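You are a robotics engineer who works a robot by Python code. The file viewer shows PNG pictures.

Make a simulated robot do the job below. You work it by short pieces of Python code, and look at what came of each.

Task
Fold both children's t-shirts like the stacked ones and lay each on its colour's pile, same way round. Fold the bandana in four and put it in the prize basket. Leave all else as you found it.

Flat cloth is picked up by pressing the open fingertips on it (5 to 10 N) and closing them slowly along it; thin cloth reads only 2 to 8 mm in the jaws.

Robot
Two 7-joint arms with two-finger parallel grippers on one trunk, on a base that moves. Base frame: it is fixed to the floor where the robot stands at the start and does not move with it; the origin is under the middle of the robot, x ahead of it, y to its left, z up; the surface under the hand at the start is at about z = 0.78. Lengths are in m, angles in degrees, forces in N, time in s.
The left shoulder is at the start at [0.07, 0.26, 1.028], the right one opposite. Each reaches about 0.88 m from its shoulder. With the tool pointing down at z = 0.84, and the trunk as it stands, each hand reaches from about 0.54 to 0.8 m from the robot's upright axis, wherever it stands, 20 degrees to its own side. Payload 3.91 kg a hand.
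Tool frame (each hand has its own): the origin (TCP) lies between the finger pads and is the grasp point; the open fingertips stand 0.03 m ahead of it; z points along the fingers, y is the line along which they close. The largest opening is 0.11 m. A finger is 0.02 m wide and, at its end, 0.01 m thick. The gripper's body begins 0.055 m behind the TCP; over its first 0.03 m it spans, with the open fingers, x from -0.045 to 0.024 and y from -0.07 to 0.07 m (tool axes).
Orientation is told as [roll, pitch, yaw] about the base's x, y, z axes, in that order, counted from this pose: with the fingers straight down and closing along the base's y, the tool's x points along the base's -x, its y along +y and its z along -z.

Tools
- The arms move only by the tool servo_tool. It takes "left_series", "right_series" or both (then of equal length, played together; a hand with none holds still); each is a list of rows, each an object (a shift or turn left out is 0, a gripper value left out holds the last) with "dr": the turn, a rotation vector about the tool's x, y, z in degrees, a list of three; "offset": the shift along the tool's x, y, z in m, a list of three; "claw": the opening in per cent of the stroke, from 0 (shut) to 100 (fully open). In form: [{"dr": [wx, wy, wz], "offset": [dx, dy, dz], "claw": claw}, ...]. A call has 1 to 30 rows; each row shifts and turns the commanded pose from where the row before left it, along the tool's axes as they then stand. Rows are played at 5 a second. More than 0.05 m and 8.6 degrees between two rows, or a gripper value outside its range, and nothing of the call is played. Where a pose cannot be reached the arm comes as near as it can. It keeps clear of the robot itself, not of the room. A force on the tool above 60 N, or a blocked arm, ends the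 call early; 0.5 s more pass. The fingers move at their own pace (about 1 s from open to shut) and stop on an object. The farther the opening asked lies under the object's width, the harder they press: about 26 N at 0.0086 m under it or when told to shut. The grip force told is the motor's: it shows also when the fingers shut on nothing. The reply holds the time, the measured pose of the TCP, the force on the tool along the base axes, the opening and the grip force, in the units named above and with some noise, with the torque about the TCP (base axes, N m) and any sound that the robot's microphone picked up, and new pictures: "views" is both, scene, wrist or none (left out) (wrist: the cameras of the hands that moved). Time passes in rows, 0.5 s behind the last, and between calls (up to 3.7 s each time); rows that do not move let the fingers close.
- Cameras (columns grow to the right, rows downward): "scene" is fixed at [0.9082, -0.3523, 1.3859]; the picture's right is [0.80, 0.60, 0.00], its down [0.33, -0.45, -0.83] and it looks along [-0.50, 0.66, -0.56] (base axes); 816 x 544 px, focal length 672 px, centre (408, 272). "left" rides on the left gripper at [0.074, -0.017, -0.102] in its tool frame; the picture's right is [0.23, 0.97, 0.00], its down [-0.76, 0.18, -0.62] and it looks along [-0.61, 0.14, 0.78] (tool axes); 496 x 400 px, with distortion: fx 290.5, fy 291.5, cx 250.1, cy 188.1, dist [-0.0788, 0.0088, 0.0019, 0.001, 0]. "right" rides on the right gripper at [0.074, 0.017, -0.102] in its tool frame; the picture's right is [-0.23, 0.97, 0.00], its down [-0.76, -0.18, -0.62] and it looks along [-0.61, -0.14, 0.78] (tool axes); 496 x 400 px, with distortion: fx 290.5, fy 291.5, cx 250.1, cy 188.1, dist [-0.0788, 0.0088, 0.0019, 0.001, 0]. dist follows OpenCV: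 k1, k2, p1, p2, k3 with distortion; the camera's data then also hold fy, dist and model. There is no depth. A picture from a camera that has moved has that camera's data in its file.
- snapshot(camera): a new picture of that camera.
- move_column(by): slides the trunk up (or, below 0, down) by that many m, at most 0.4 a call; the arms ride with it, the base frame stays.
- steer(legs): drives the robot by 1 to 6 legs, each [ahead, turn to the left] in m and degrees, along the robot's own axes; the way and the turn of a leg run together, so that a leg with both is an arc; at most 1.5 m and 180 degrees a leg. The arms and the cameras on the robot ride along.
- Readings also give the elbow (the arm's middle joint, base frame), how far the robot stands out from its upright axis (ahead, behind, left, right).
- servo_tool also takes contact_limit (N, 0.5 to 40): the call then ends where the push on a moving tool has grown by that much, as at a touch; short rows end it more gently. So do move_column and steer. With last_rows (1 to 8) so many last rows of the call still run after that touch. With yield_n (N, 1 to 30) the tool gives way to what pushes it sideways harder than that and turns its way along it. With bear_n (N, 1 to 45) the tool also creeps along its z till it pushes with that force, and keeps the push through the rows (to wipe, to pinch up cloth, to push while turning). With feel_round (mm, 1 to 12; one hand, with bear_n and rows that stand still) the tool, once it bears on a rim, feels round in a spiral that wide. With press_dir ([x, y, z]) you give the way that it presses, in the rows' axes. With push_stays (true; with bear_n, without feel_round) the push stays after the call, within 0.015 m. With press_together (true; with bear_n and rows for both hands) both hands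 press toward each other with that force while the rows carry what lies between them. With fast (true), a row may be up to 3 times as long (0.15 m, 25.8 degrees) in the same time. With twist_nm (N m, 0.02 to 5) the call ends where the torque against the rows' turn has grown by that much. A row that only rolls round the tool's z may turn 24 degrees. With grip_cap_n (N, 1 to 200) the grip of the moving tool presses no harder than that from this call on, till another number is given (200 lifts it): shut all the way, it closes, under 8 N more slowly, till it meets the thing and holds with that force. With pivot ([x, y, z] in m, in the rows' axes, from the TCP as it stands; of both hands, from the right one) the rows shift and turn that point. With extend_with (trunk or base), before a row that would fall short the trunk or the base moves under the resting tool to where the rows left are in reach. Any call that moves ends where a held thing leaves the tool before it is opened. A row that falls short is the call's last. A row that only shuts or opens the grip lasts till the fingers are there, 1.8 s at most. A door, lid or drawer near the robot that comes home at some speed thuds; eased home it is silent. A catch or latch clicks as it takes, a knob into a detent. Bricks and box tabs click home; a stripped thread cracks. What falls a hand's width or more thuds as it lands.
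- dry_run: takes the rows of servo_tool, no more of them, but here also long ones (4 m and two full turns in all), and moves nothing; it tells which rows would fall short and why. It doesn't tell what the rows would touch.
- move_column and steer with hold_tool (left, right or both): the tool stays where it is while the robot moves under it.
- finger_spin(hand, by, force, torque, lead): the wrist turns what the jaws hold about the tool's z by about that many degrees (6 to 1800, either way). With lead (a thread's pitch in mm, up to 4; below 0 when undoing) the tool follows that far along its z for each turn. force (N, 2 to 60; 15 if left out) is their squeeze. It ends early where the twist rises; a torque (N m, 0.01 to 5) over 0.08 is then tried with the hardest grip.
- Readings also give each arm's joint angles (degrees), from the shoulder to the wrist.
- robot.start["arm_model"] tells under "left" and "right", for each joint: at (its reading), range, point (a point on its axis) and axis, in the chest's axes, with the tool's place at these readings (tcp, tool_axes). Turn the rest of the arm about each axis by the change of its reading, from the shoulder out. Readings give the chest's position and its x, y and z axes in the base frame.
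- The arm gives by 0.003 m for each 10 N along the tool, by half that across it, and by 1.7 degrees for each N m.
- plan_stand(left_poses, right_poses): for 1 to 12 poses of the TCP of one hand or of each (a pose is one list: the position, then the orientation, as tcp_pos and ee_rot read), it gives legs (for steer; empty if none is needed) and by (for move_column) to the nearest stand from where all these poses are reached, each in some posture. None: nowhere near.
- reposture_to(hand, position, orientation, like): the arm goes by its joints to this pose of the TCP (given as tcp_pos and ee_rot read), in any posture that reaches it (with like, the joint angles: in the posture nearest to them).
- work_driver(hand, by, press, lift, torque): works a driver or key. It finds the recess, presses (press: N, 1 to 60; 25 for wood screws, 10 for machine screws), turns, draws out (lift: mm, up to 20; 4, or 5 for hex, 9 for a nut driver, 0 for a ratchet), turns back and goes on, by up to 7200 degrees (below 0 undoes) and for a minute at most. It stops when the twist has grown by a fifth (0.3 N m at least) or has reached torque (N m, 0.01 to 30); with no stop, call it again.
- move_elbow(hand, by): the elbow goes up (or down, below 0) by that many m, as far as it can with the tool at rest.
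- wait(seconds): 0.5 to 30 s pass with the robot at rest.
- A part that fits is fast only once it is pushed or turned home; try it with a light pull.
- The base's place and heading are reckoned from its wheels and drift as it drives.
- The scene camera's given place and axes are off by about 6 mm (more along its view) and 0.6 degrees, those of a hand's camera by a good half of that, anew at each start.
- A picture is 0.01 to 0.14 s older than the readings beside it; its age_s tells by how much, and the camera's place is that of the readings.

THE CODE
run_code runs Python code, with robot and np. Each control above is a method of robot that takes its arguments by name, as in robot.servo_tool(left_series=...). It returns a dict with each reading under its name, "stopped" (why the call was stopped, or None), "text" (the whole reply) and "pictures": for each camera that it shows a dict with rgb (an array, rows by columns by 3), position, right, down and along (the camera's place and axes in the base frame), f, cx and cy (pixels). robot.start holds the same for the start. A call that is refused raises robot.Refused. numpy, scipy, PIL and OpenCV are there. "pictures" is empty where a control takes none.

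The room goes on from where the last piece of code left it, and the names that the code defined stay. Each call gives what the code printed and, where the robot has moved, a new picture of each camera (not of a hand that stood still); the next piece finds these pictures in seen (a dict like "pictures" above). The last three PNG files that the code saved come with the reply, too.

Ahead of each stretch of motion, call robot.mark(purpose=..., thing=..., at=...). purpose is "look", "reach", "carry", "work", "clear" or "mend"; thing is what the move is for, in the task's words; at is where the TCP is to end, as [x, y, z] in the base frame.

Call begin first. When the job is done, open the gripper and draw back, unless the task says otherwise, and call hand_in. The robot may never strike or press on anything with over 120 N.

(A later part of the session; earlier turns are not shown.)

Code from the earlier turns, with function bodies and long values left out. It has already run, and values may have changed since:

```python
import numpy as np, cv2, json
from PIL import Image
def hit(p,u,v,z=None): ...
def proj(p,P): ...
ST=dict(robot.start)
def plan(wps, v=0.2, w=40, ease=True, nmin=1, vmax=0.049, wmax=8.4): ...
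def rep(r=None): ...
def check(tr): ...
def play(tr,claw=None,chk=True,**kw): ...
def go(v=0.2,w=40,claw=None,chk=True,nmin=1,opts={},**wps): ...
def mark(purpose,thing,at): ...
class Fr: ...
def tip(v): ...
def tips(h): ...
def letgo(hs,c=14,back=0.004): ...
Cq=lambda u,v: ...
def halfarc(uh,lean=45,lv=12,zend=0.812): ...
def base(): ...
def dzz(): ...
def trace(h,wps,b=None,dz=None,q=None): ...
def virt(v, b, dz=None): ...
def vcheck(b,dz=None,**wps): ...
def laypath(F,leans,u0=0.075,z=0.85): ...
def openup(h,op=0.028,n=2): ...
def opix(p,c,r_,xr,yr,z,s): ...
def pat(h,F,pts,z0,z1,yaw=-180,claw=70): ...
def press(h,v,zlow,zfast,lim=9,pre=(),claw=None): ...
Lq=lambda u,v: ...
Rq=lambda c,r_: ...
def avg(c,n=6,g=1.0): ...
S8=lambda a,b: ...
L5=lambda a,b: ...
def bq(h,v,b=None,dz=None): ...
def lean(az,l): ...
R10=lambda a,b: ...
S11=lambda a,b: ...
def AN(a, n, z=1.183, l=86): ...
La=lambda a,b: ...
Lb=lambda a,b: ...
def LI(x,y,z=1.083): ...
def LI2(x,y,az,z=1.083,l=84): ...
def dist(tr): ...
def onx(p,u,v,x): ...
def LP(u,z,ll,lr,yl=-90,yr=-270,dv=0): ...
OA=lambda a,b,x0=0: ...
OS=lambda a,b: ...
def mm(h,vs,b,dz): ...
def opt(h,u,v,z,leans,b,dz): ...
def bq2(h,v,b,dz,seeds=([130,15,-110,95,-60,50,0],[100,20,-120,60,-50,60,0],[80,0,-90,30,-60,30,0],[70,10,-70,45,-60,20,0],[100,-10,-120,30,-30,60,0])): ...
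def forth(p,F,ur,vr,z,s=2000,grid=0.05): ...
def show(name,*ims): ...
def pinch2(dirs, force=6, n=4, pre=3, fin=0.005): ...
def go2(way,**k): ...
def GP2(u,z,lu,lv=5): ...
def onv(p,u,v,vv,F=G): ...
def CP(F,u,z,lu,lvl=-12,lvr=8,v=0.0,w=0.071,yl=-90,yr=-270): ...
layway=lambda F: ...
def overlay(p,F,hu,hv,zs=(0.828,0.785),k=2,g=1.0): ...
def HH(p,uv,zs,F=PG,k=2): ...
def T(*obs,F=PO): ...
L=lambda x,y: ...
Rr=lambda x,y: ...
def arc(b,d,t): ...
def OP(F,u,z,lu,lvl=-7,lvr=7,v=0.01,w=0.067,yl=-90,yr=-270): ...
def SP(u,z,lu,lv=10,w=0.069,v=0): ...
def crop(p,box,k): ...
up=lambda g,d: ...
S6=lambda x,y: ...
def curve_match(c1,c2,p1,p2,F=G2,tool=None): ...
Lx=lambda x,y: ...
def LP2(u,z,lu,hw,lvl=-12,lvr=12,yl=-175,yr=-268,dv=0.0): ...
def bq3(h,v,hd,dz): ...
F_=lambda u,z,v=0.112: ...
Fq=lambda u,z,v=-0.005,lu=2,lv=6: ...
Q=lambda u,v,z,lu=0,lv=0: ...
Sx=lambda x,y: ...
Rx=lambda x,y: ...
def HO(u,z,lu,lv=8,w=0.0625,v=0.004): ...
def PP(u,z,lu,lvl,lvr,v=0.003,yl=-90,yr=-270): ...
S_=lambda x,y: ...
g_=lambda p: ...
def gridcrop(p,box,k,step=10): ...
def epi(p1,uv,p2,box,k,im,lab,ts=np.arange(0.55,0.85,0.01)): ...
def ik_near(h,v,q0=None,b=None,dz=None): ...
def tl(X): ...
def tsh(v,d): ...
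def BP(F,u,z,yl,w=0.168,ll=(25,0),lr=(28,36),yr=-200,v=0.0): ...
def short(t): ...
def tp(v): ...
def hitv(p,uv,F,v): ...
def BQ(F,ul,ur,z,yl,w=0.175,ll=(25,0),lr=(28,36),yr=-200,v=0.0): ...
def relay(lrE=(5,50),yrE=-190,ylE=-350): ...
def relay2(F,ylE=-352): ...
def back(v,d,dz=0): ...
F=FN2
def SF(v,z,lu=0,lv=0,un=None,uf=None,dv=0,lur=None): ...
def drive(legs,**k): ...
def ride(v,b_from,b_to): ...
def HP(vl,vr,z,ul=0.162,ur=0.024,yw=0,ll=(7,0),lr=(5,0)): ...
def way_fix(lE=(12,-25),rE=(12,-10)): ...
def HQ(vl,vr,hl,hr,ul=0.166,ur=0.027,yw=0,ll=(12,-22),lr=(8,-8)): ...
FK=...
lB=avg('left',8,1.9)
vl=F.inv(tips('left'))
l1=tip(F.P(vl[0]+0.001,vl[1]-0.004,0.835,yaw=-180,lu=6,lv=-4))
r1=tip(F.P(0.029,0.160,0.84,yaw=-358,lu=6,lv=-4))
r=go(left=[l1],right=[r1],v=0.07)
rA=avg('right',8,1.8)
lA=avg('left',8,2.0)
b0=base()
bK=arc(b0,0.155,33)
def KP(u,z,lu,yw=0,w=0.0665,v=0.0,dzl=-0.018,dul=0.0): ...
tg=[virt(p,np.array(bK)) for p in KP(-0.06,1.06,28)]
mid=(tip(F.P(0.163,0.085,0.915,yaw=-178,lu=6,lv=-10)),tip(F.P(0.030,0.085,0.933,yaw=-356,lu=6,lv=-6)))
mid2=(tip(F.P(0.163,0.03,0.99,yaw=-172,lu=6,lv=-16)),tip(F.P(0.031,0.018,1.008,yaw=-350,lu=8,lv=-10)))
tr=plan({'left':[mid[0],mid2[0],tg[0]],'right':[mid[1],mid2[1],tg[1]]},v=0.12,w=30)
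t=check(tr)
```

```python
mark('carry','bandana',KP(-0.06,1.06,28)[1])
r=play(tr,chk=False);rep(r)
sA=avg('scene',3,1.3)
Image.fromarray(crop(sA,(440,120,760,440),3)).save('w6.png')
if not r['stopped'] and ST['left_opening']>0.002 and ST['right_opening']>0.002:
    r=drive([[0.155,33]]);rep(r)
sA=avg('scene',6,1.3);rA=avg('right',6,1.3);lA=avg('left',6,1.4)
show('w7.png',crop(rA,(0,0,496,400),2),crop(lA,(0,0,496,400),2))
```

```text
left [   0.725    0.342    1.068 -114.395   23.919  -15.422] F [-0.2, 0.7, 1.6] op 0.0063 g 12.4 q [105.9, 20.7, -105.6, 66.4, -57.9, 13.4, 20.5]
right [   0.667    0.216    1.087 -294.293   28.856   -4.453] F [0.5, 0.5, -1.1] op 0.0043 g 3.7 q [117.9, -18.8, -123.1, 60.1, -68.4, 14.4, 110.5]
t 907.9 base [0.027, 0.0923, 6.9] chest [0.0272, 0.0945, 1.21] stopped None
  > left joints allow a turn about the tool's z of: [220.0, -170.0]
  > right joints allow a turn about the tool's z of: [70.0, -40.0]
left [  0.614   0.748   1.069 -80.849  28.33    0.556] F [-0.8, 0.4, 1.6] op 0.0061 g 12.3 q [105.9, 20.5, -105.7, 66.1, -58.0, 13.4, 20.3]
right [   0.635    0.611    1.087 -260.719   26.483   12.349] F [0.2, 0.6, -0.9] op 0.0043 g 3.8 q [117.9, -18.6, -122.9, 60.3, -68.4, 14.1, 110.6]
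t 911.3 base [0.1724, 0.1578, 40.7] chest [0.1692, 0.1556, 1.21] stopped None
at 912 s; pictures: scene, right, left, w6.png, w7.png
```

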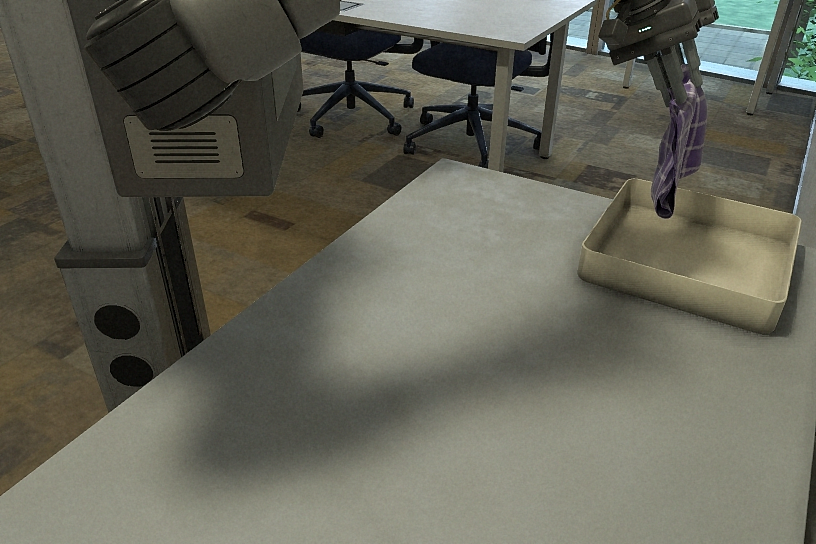

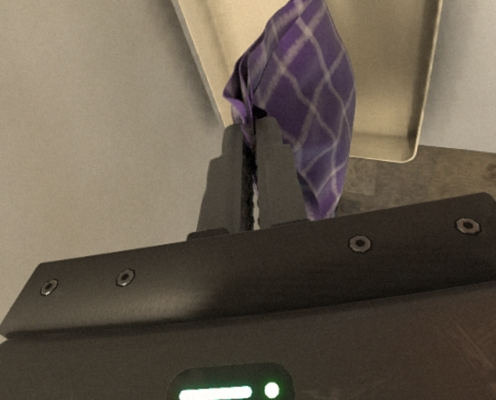

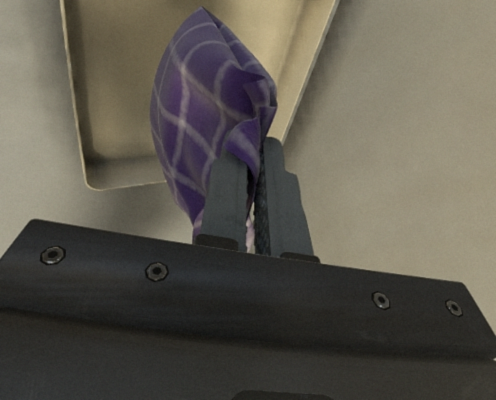

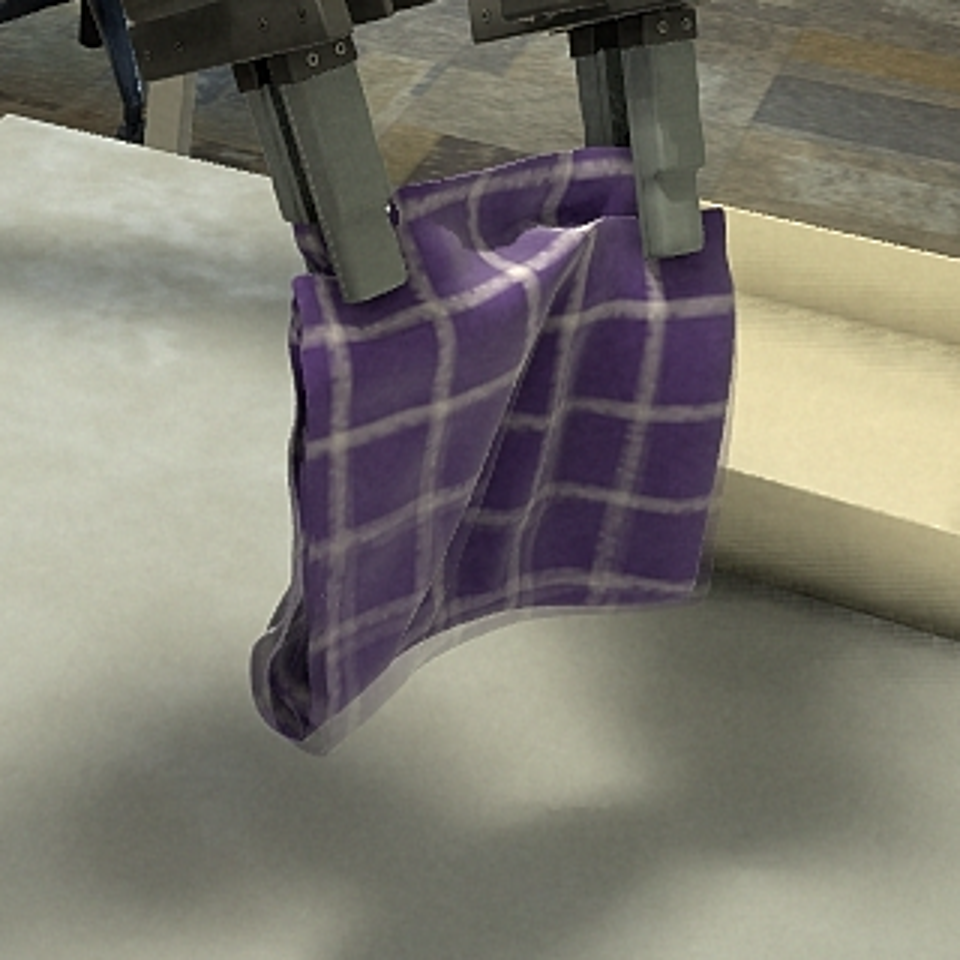

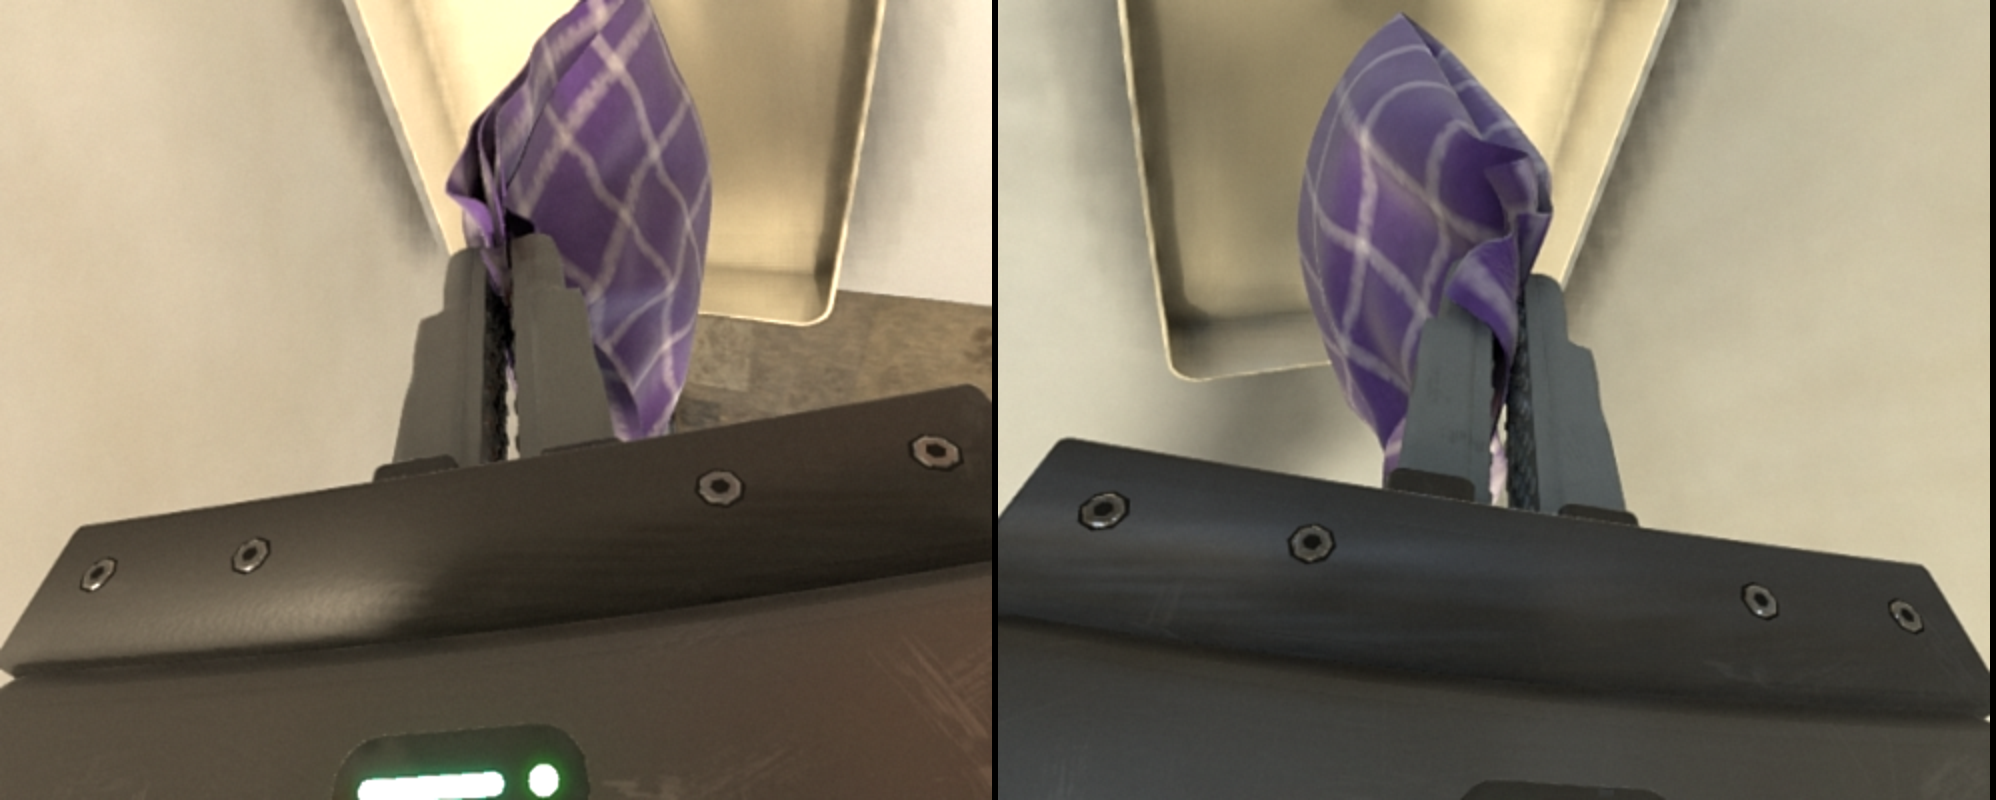

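```python
for nm,p,l in [('r',rA,[(441,2),(420,140),(380,160),(173,2),(222,120)]),('l',lA,[(60,2),(85,170),(130,187),(339,2),(287,135)])]:
    print(nm,[FK.inv(hit(p,*uv,0.838)).round(3).tolist() for uv in l])
for h in('left','right'):print(h,FK.inv(tips(h)).round(3),tips(h)[2].round(3),proj(sA,tips(h)).round())
Image.fromarray(gridcrop(sA,(620,40,740,240),6)).save('w8.png')
Image.fromarray(np.hstack([forth(rA,FK,(-0.2,0.2),(-0.2,0.2),0.838,1600,0.05),forth(lA,FK,(-0.2,0.2),(-0.2,0.2),0.838,1600,0.05)])).save('w9.png')
```

```text
r [[-0.141, -0.047], [-0.144, 0.111], [-0.098, 0.154], [0.16, -0.081], [0.153, 0.105]]
l [[-0.143, 0.082], [-0.14, -0.102], [-0.088, -0.141], [0.154, 0.125], [0.154, -0.072]]
left [-0.062  0.072] 1.042 [695.  86.]
right [-0.062 -0.061] 1.061 [679. 101.]
at 912 s; pictures: w8.png, w9.png
```

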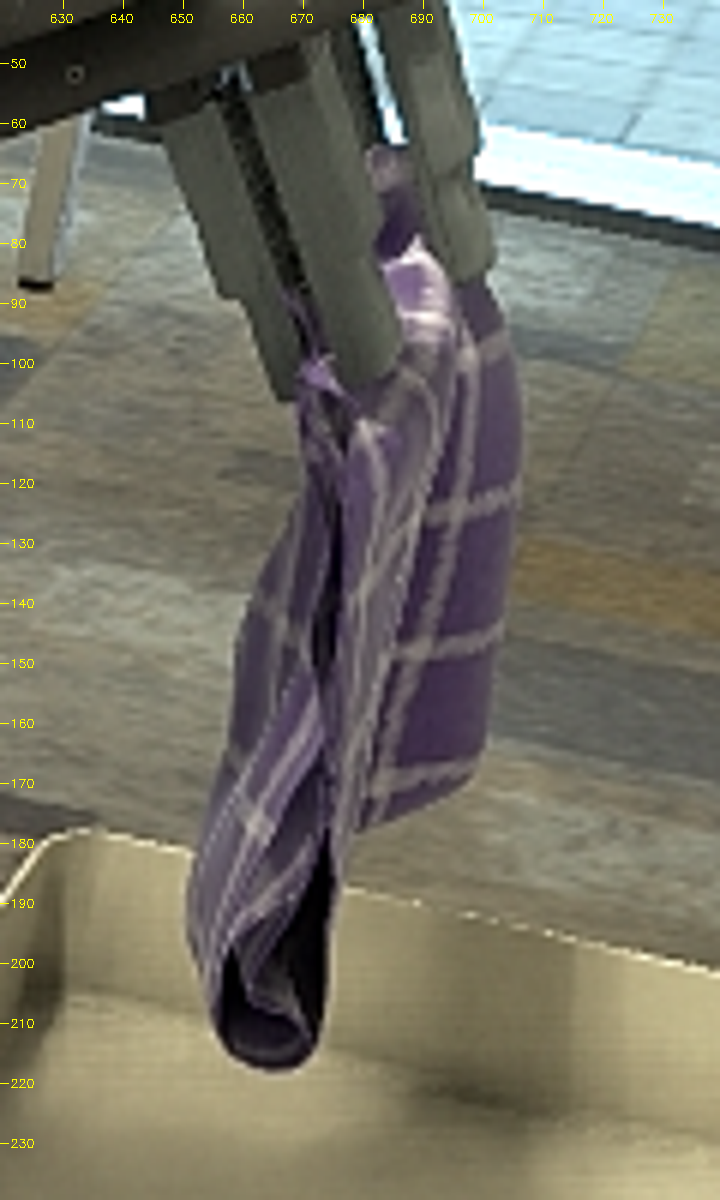

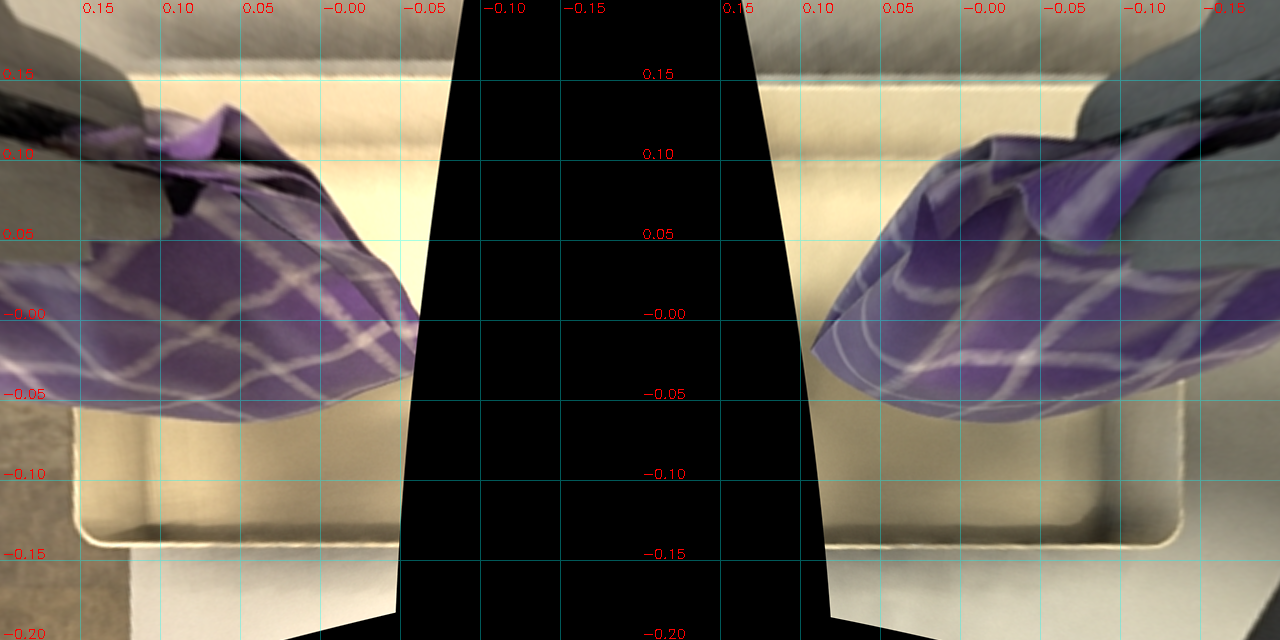

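```python
FK2=Fr(FK.P(0.004,0.006,0)[:2],8.7)
def KQ(u,z,lu,w=0.0675,dzl=-0.018,dul=0.0,lvr=10,lvl=-2):
    return tip(FK2.P(u+dul,w-0.002,z+dzl,yaw=-90,lu=lu,lv=lvl)),tip(FK2.P(u,-w-0.002,z,yaw=-270,lu=lu,lv=lvr))
wk=[KQ(0.04,1.045,40),KQ(0.112,0.99,48),KQ(0.104,0.963,47),KQ(0.058,0.94,40,dzl=-0.016,dul=0.004),KQ(0.0,0.892,32,dzl=-0.012,dul=0.010),KQ(-0.045,0.848,24,dzl=-0.007,dul=0.016)]
fin_=KQ(-0.072,0.806,18,dzl=-0.002,dul=0.020)
tr=plan({'left':[w[0] for w in wk+[fin_]],'right':[w[1] for w in wk+[fin_]]},v=0.09,w=25);t=check(tr);print(len(tr['left']),short(t))
if 'every row' in t:
    mark('carry','bandana',fin_[1])
    r=go2(wk,v=0.085,w=25,chk=False);rep(r)
    sA=avg('scene',4,1.3);rA=avg('right',4,1.3);lA=avg('left',4,1.4)
    show('v1.png',crop(rA,(0,0,496,400),2),crop(lA,(0,0,496,400),2));Image.fromarray(crop(sA,(560,120,816,350),4)).save('v2.png')
```

```text
26 left hand would fall short: row 11 (row 11: joint 3 at its end (1 is at the shoulder); short by 0.008 m and 0.0 degrees; another posture of the arm reaches the last pose; with extend_with the robot looks for a place from which the rows are in reach)
at 912 s; pictures: scene
```

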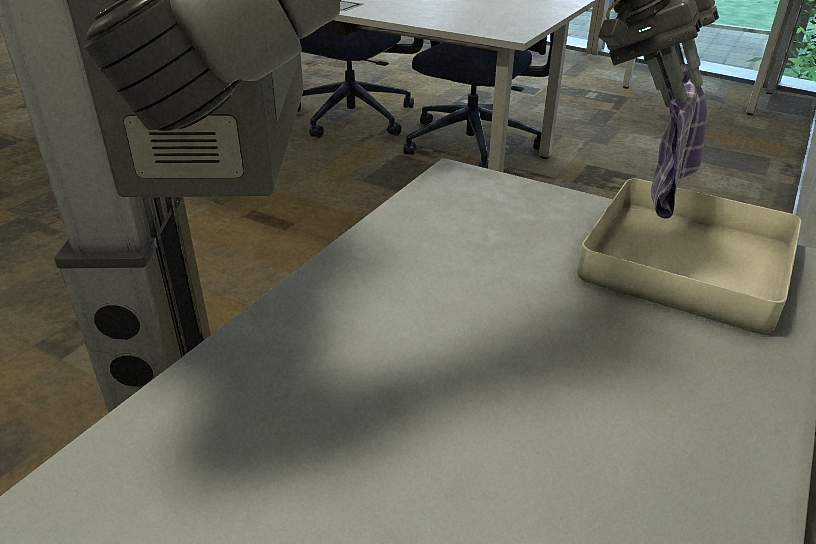

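```python
ok=False
for ex in (4,8):
    wk=[KQ(0.04,1.045,42),KQ(0.110,0.99,50+ex),KQ(0.102,0.963,48+ex),KQ(0.058,0.94,41+ex,dzl=-0.016,dul=0.004),KQ(0.0,0.892,33+ex/2,dzl=-0.012,dul=0.010),KQ(-0.045,0.848,25,dzl=-0.007,dul=0.016)]
    tr=plan({'left':[w[0] for w in wk+[fin_]],'right':[w[1] for w in wk+[fin_]]},v=0.09,w=25);t=check(tr);print(ex,len(tr['left']),short(t))
    if 'every row' in t: ok=True;break
if ok:
    mark('carry','bandana',fin_[1])
    r=go2(wk,v=0.085,w=25);rep(r)
    sA=avg('scene',4,1.3);rA=avg('right',4,1.3);lA=avg('left',4,1.4)
    show('v1.png',crop(rA,(0,0,496,400),2),crop(lA,(0,0,496,400),2));Image.fromarray(crop(sA,(560,120,816,350),4)).save('v2.png')
```

```text
4 26 every row is in reach
left [  0.651   0.753   0.868 -81.403  24.89    1.884] F [-0.4, 0.2, 1.5] op 0.0053 g 25.8 q [85.5, 7.8, -110.2, 40.4, -47.1, 11.9, 8.7]
right [   0.657    0.611    0.875 -261.346   23.397   13.49 ] F [-0.2, 1.4, -0.9] op 0.0043 g 3.0 q [84.3, -12.9, -102.7, 46.4, -68.8, -21.8, 91.0]
t 917.9 base [0.1724, 0.1578, 40.7] chest [0.1694, 0.156, 1.2098] stopped None
  > left joints allow a turn about the tool's z of: [210.0, -360.0]
  > right joints allow a turn about the tool's z of: [220.0, -290.0]
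at 918 s; pictures: scene, right, left, v1.png, v2.png
```

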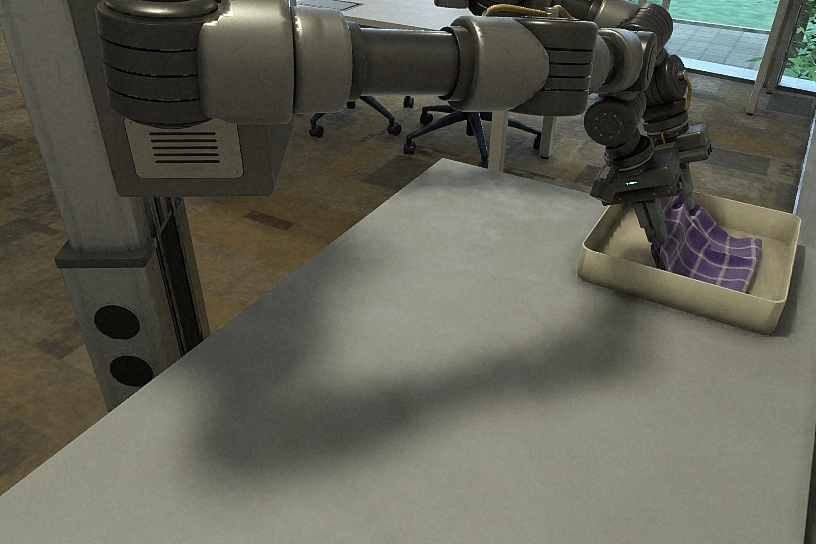

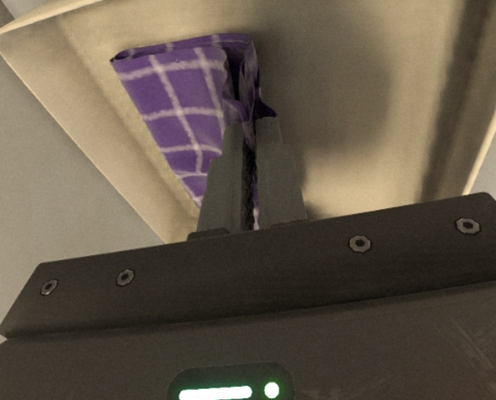

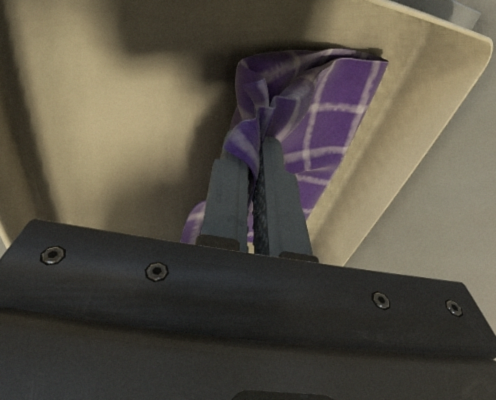

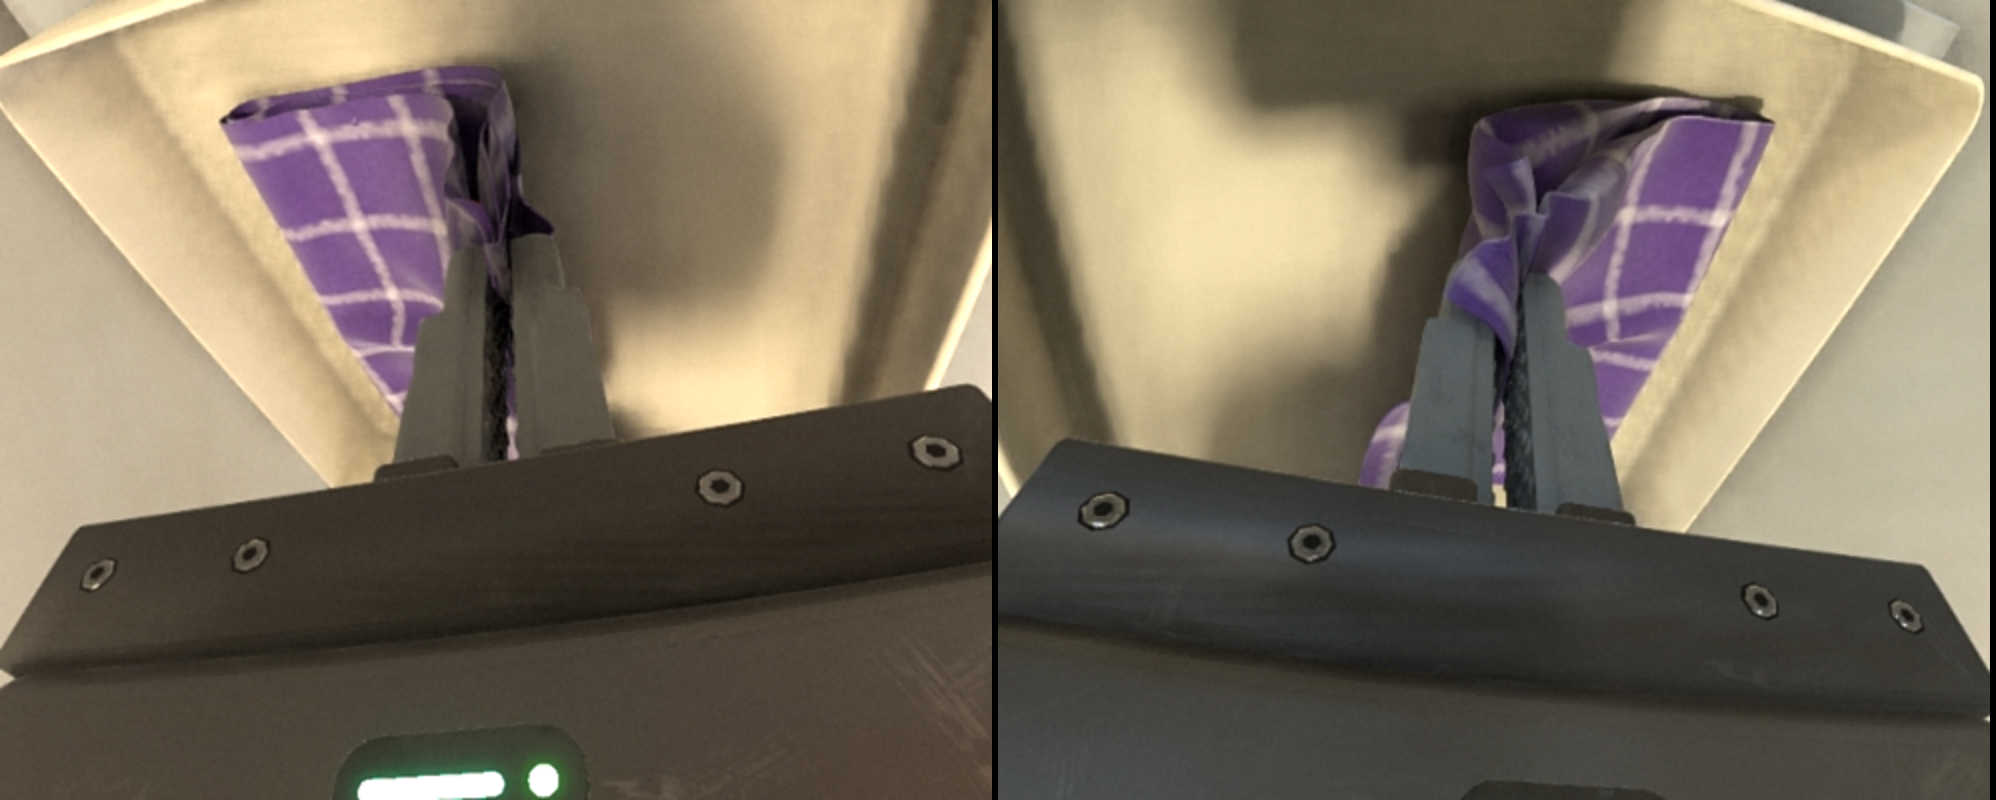

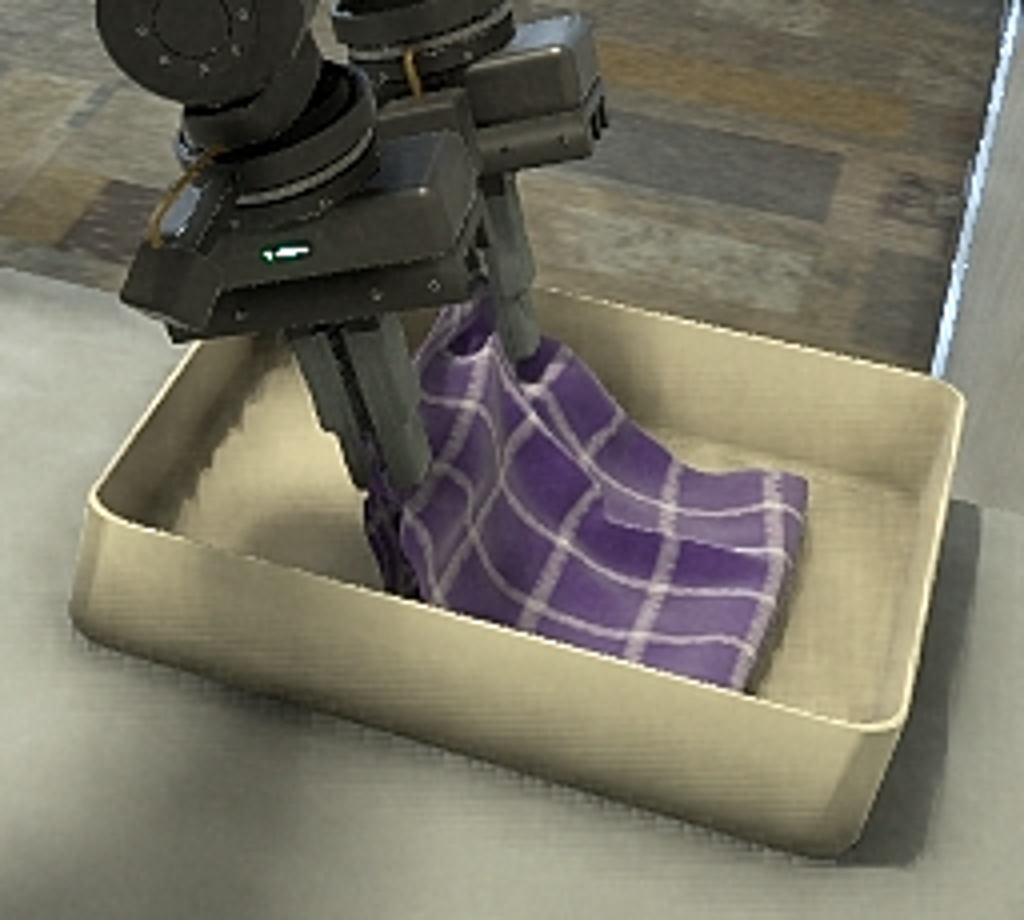

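```python
print([FK2.inv(hit(rA,*uv,0.795)).round(3).tolist() for uv in [(111,61),(200,205)]],[FK2.inv(hit(lA,*uv,0.795)).round(3).tolist() for uv in [(387,61),(308,215)]])
fin_=KQ(-0.074,0.806,19,w=0.0705,dzl=-0.002,dul=0.020)
mark('carry','bandana',fin_[1])
r=go2([KQ(-0.064,0.826,21,w=0.07,dzl=-0.004,dul=0.019),fin_],v=0.05,w=20,opts={'contact_limit':10});rep(r)
sA=avg('scene',4,1.3);rA=avg('right',4,1.4);lA=avg('left',4,1.6)
show('v3.png',crop(rA,(0,0,496,400),2),crop(lA,(0,0,496,400),2));Image.fromarray(crop(sA,(560,120,816,350),4)).save('v4.png')
```

```text
[[0.098, -0.094], [0.1, 0.097]] [[0.096, 0.108], [0.096, -0.059]]
left [  0.63    0.752   0.832 -81.365  19.083   0.837] F [-0.5, -1.0, 1.0] op 0.0053 g 26.3 q [83.0, 4.3, -114.2, 32.9, -50.0, 17.3, 6.6]
right [   0.632    0.604    0.834 -260.961   17.205   12.847] F [0.0, 2.2, -0.8] op 0.0041 g 2.8 q [81.2, -12.7, -104.0, 46.7, -65.9, -17.5, 91.2]
t 920.4 base [0.1724, 0.1578, 40.7] chest [0.1695, 0.156, 1.2082] stopped None
  > left joints allow a turn about the tool's z of: [210.0, -190.0]
  > right joints allow a turn about the tool's z of: [200.0, -290.0]
at 920 s; pictures: scene, right, left, v3.png, v4.png
```

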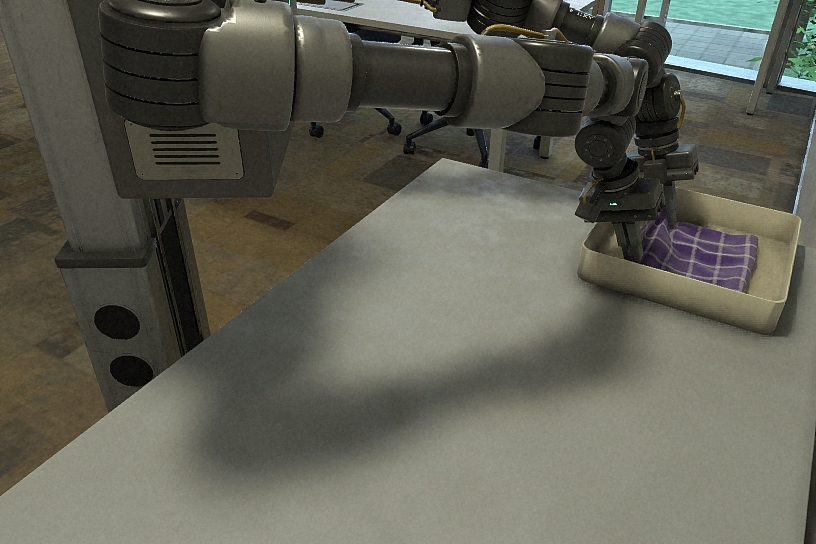

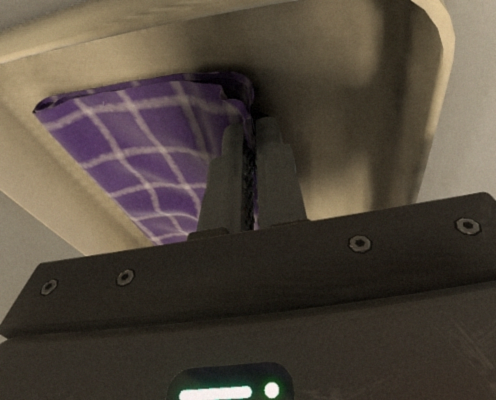

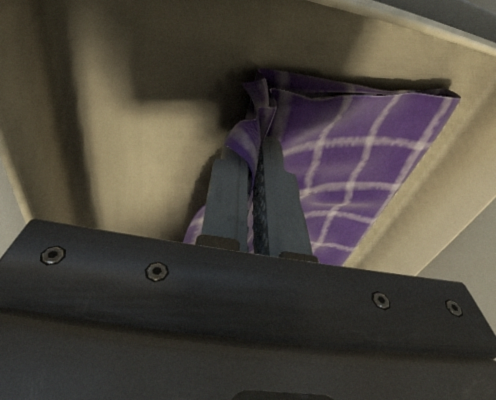

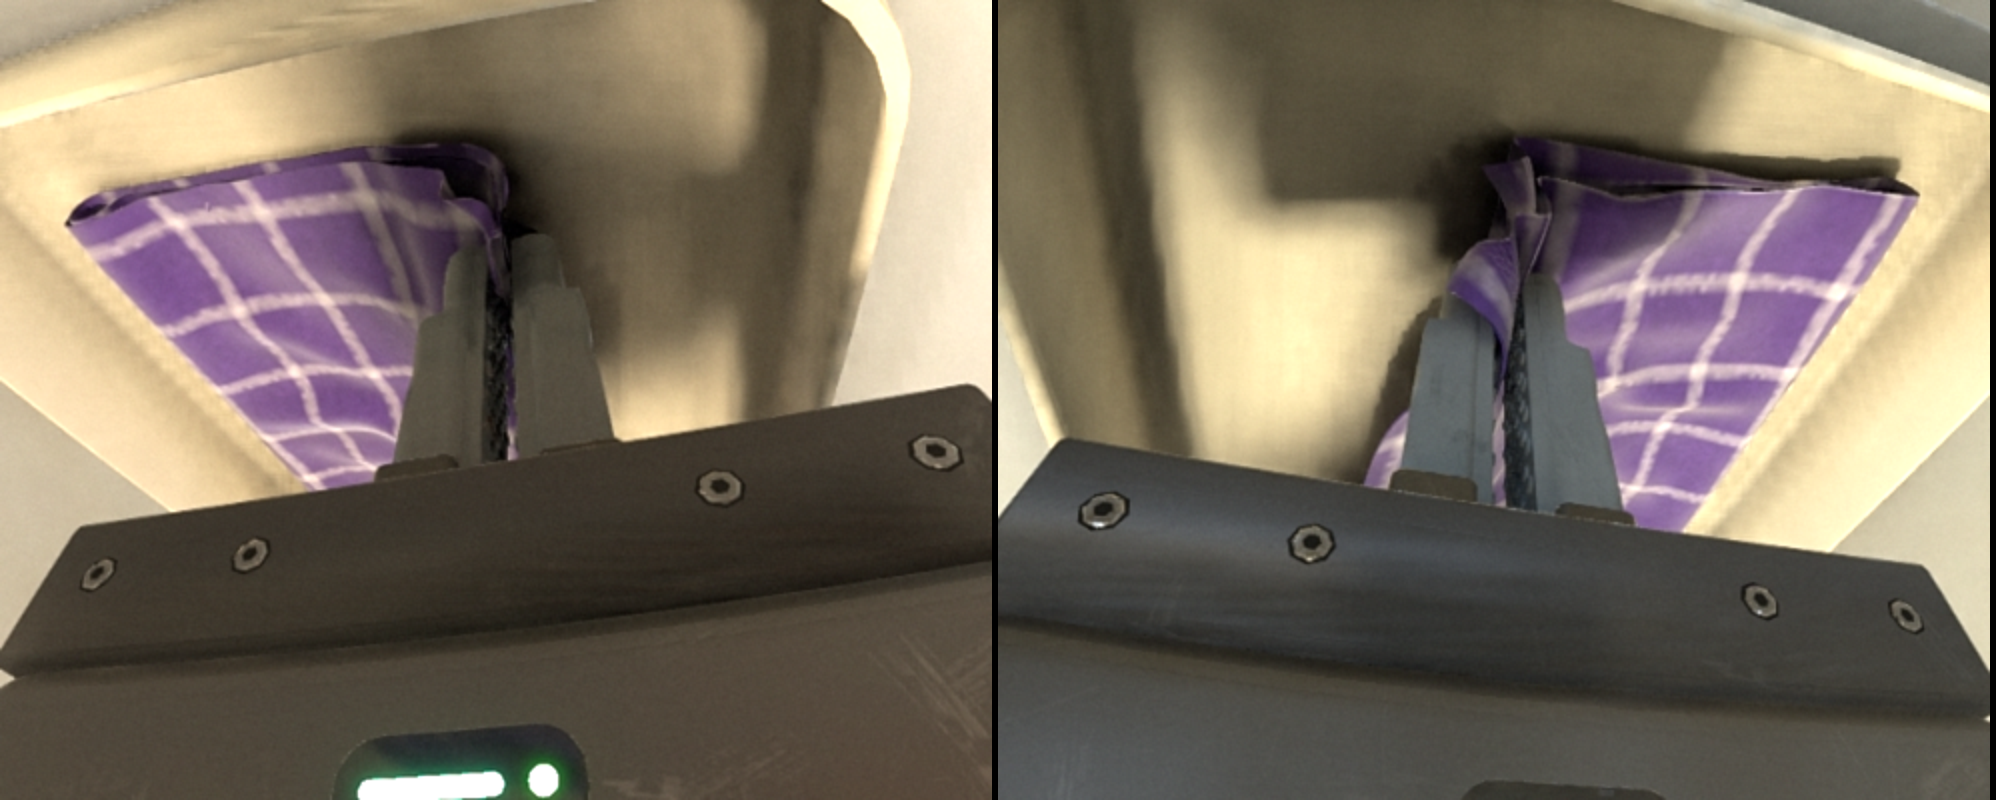

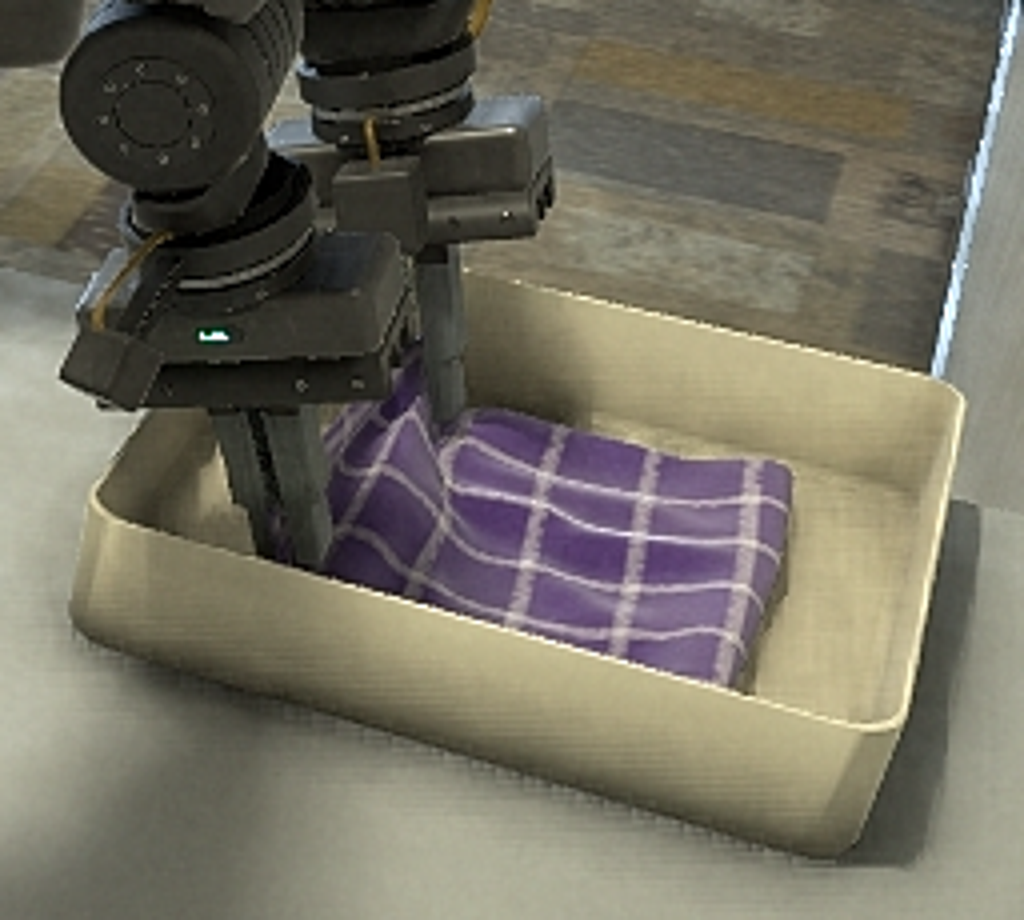

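```python
wl=[KQ(-0.086,0.810,16,w=0.0705,dzl=-0.002,dul=0.012),KQ(-0.100,0.820,12,w=0.0705,dzl=-0.002,dul=0.004),KQ(-0.102,0.86,12,w=0.073,dzl=0,dul=0.002),KQ(-0.09,0.93,20,w=0.085,dzl=0,dul=0.0)]
tr=plan({'left':[w[0] for w in wl],'right':[w[1] for w in wl]},v=0.06,w=25);t=check(tr);print(short(t))
if 'every row' in t:
    mark('clear','bandana',wl[-1][1])
    letgo(['left','right'],c=21,back=0.002)
    r=go2(wl,v=0.06,w=25,chk=False);rep(r)
    sA=avg('scene',6,1.4);rA=avg('right',6,1.4);lA=avg('left',6,1.6)
    show('v5.png',crop(rA,(0,0,496,400),2),crop(lA,(0,0,496,400),2));Image.fromarray(crop(sA,(560,120,816,350),4)).save('v6.png')
    Image.fromarray(np.hstack([forth(p,FK2,(-0.16,0.16),(-0.16,0.16),0.79,1900,0.05) for p in (rA,lA,sA)])).save('v7.png')
```

```text
every row is in reach
left [  0.59    0.762   0.958 -81.312  20.1     0.8  ] F [-0.7, 0.3, 1.2] op 0.0231 g 0.1 q [97.0, 18.6, -108.7, 60.9, -58.2, 11.4, 15.0]
right [   0.618    0.586    0.958 -261.559   18.197   12.916] F [0.2, 0.9, -1.3] op 0.0231 g 0.1 q [98.0, -9.2, -106.1, 67.1, -74.0, -8.2, 109.2]
t 925.1 base [0.1724, 0.1578, 40.7] chest [0.1693, 0.1561, 1.2095] stopped None
  > left joints allow a turn about the tool's z of: [210.0, -180.0]
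  > right joints allow a turn about the tool's z of: [70.0, -300.0]
at 925 s; pictures: scene, right, left, v5.png, v6.png, v7.png
```

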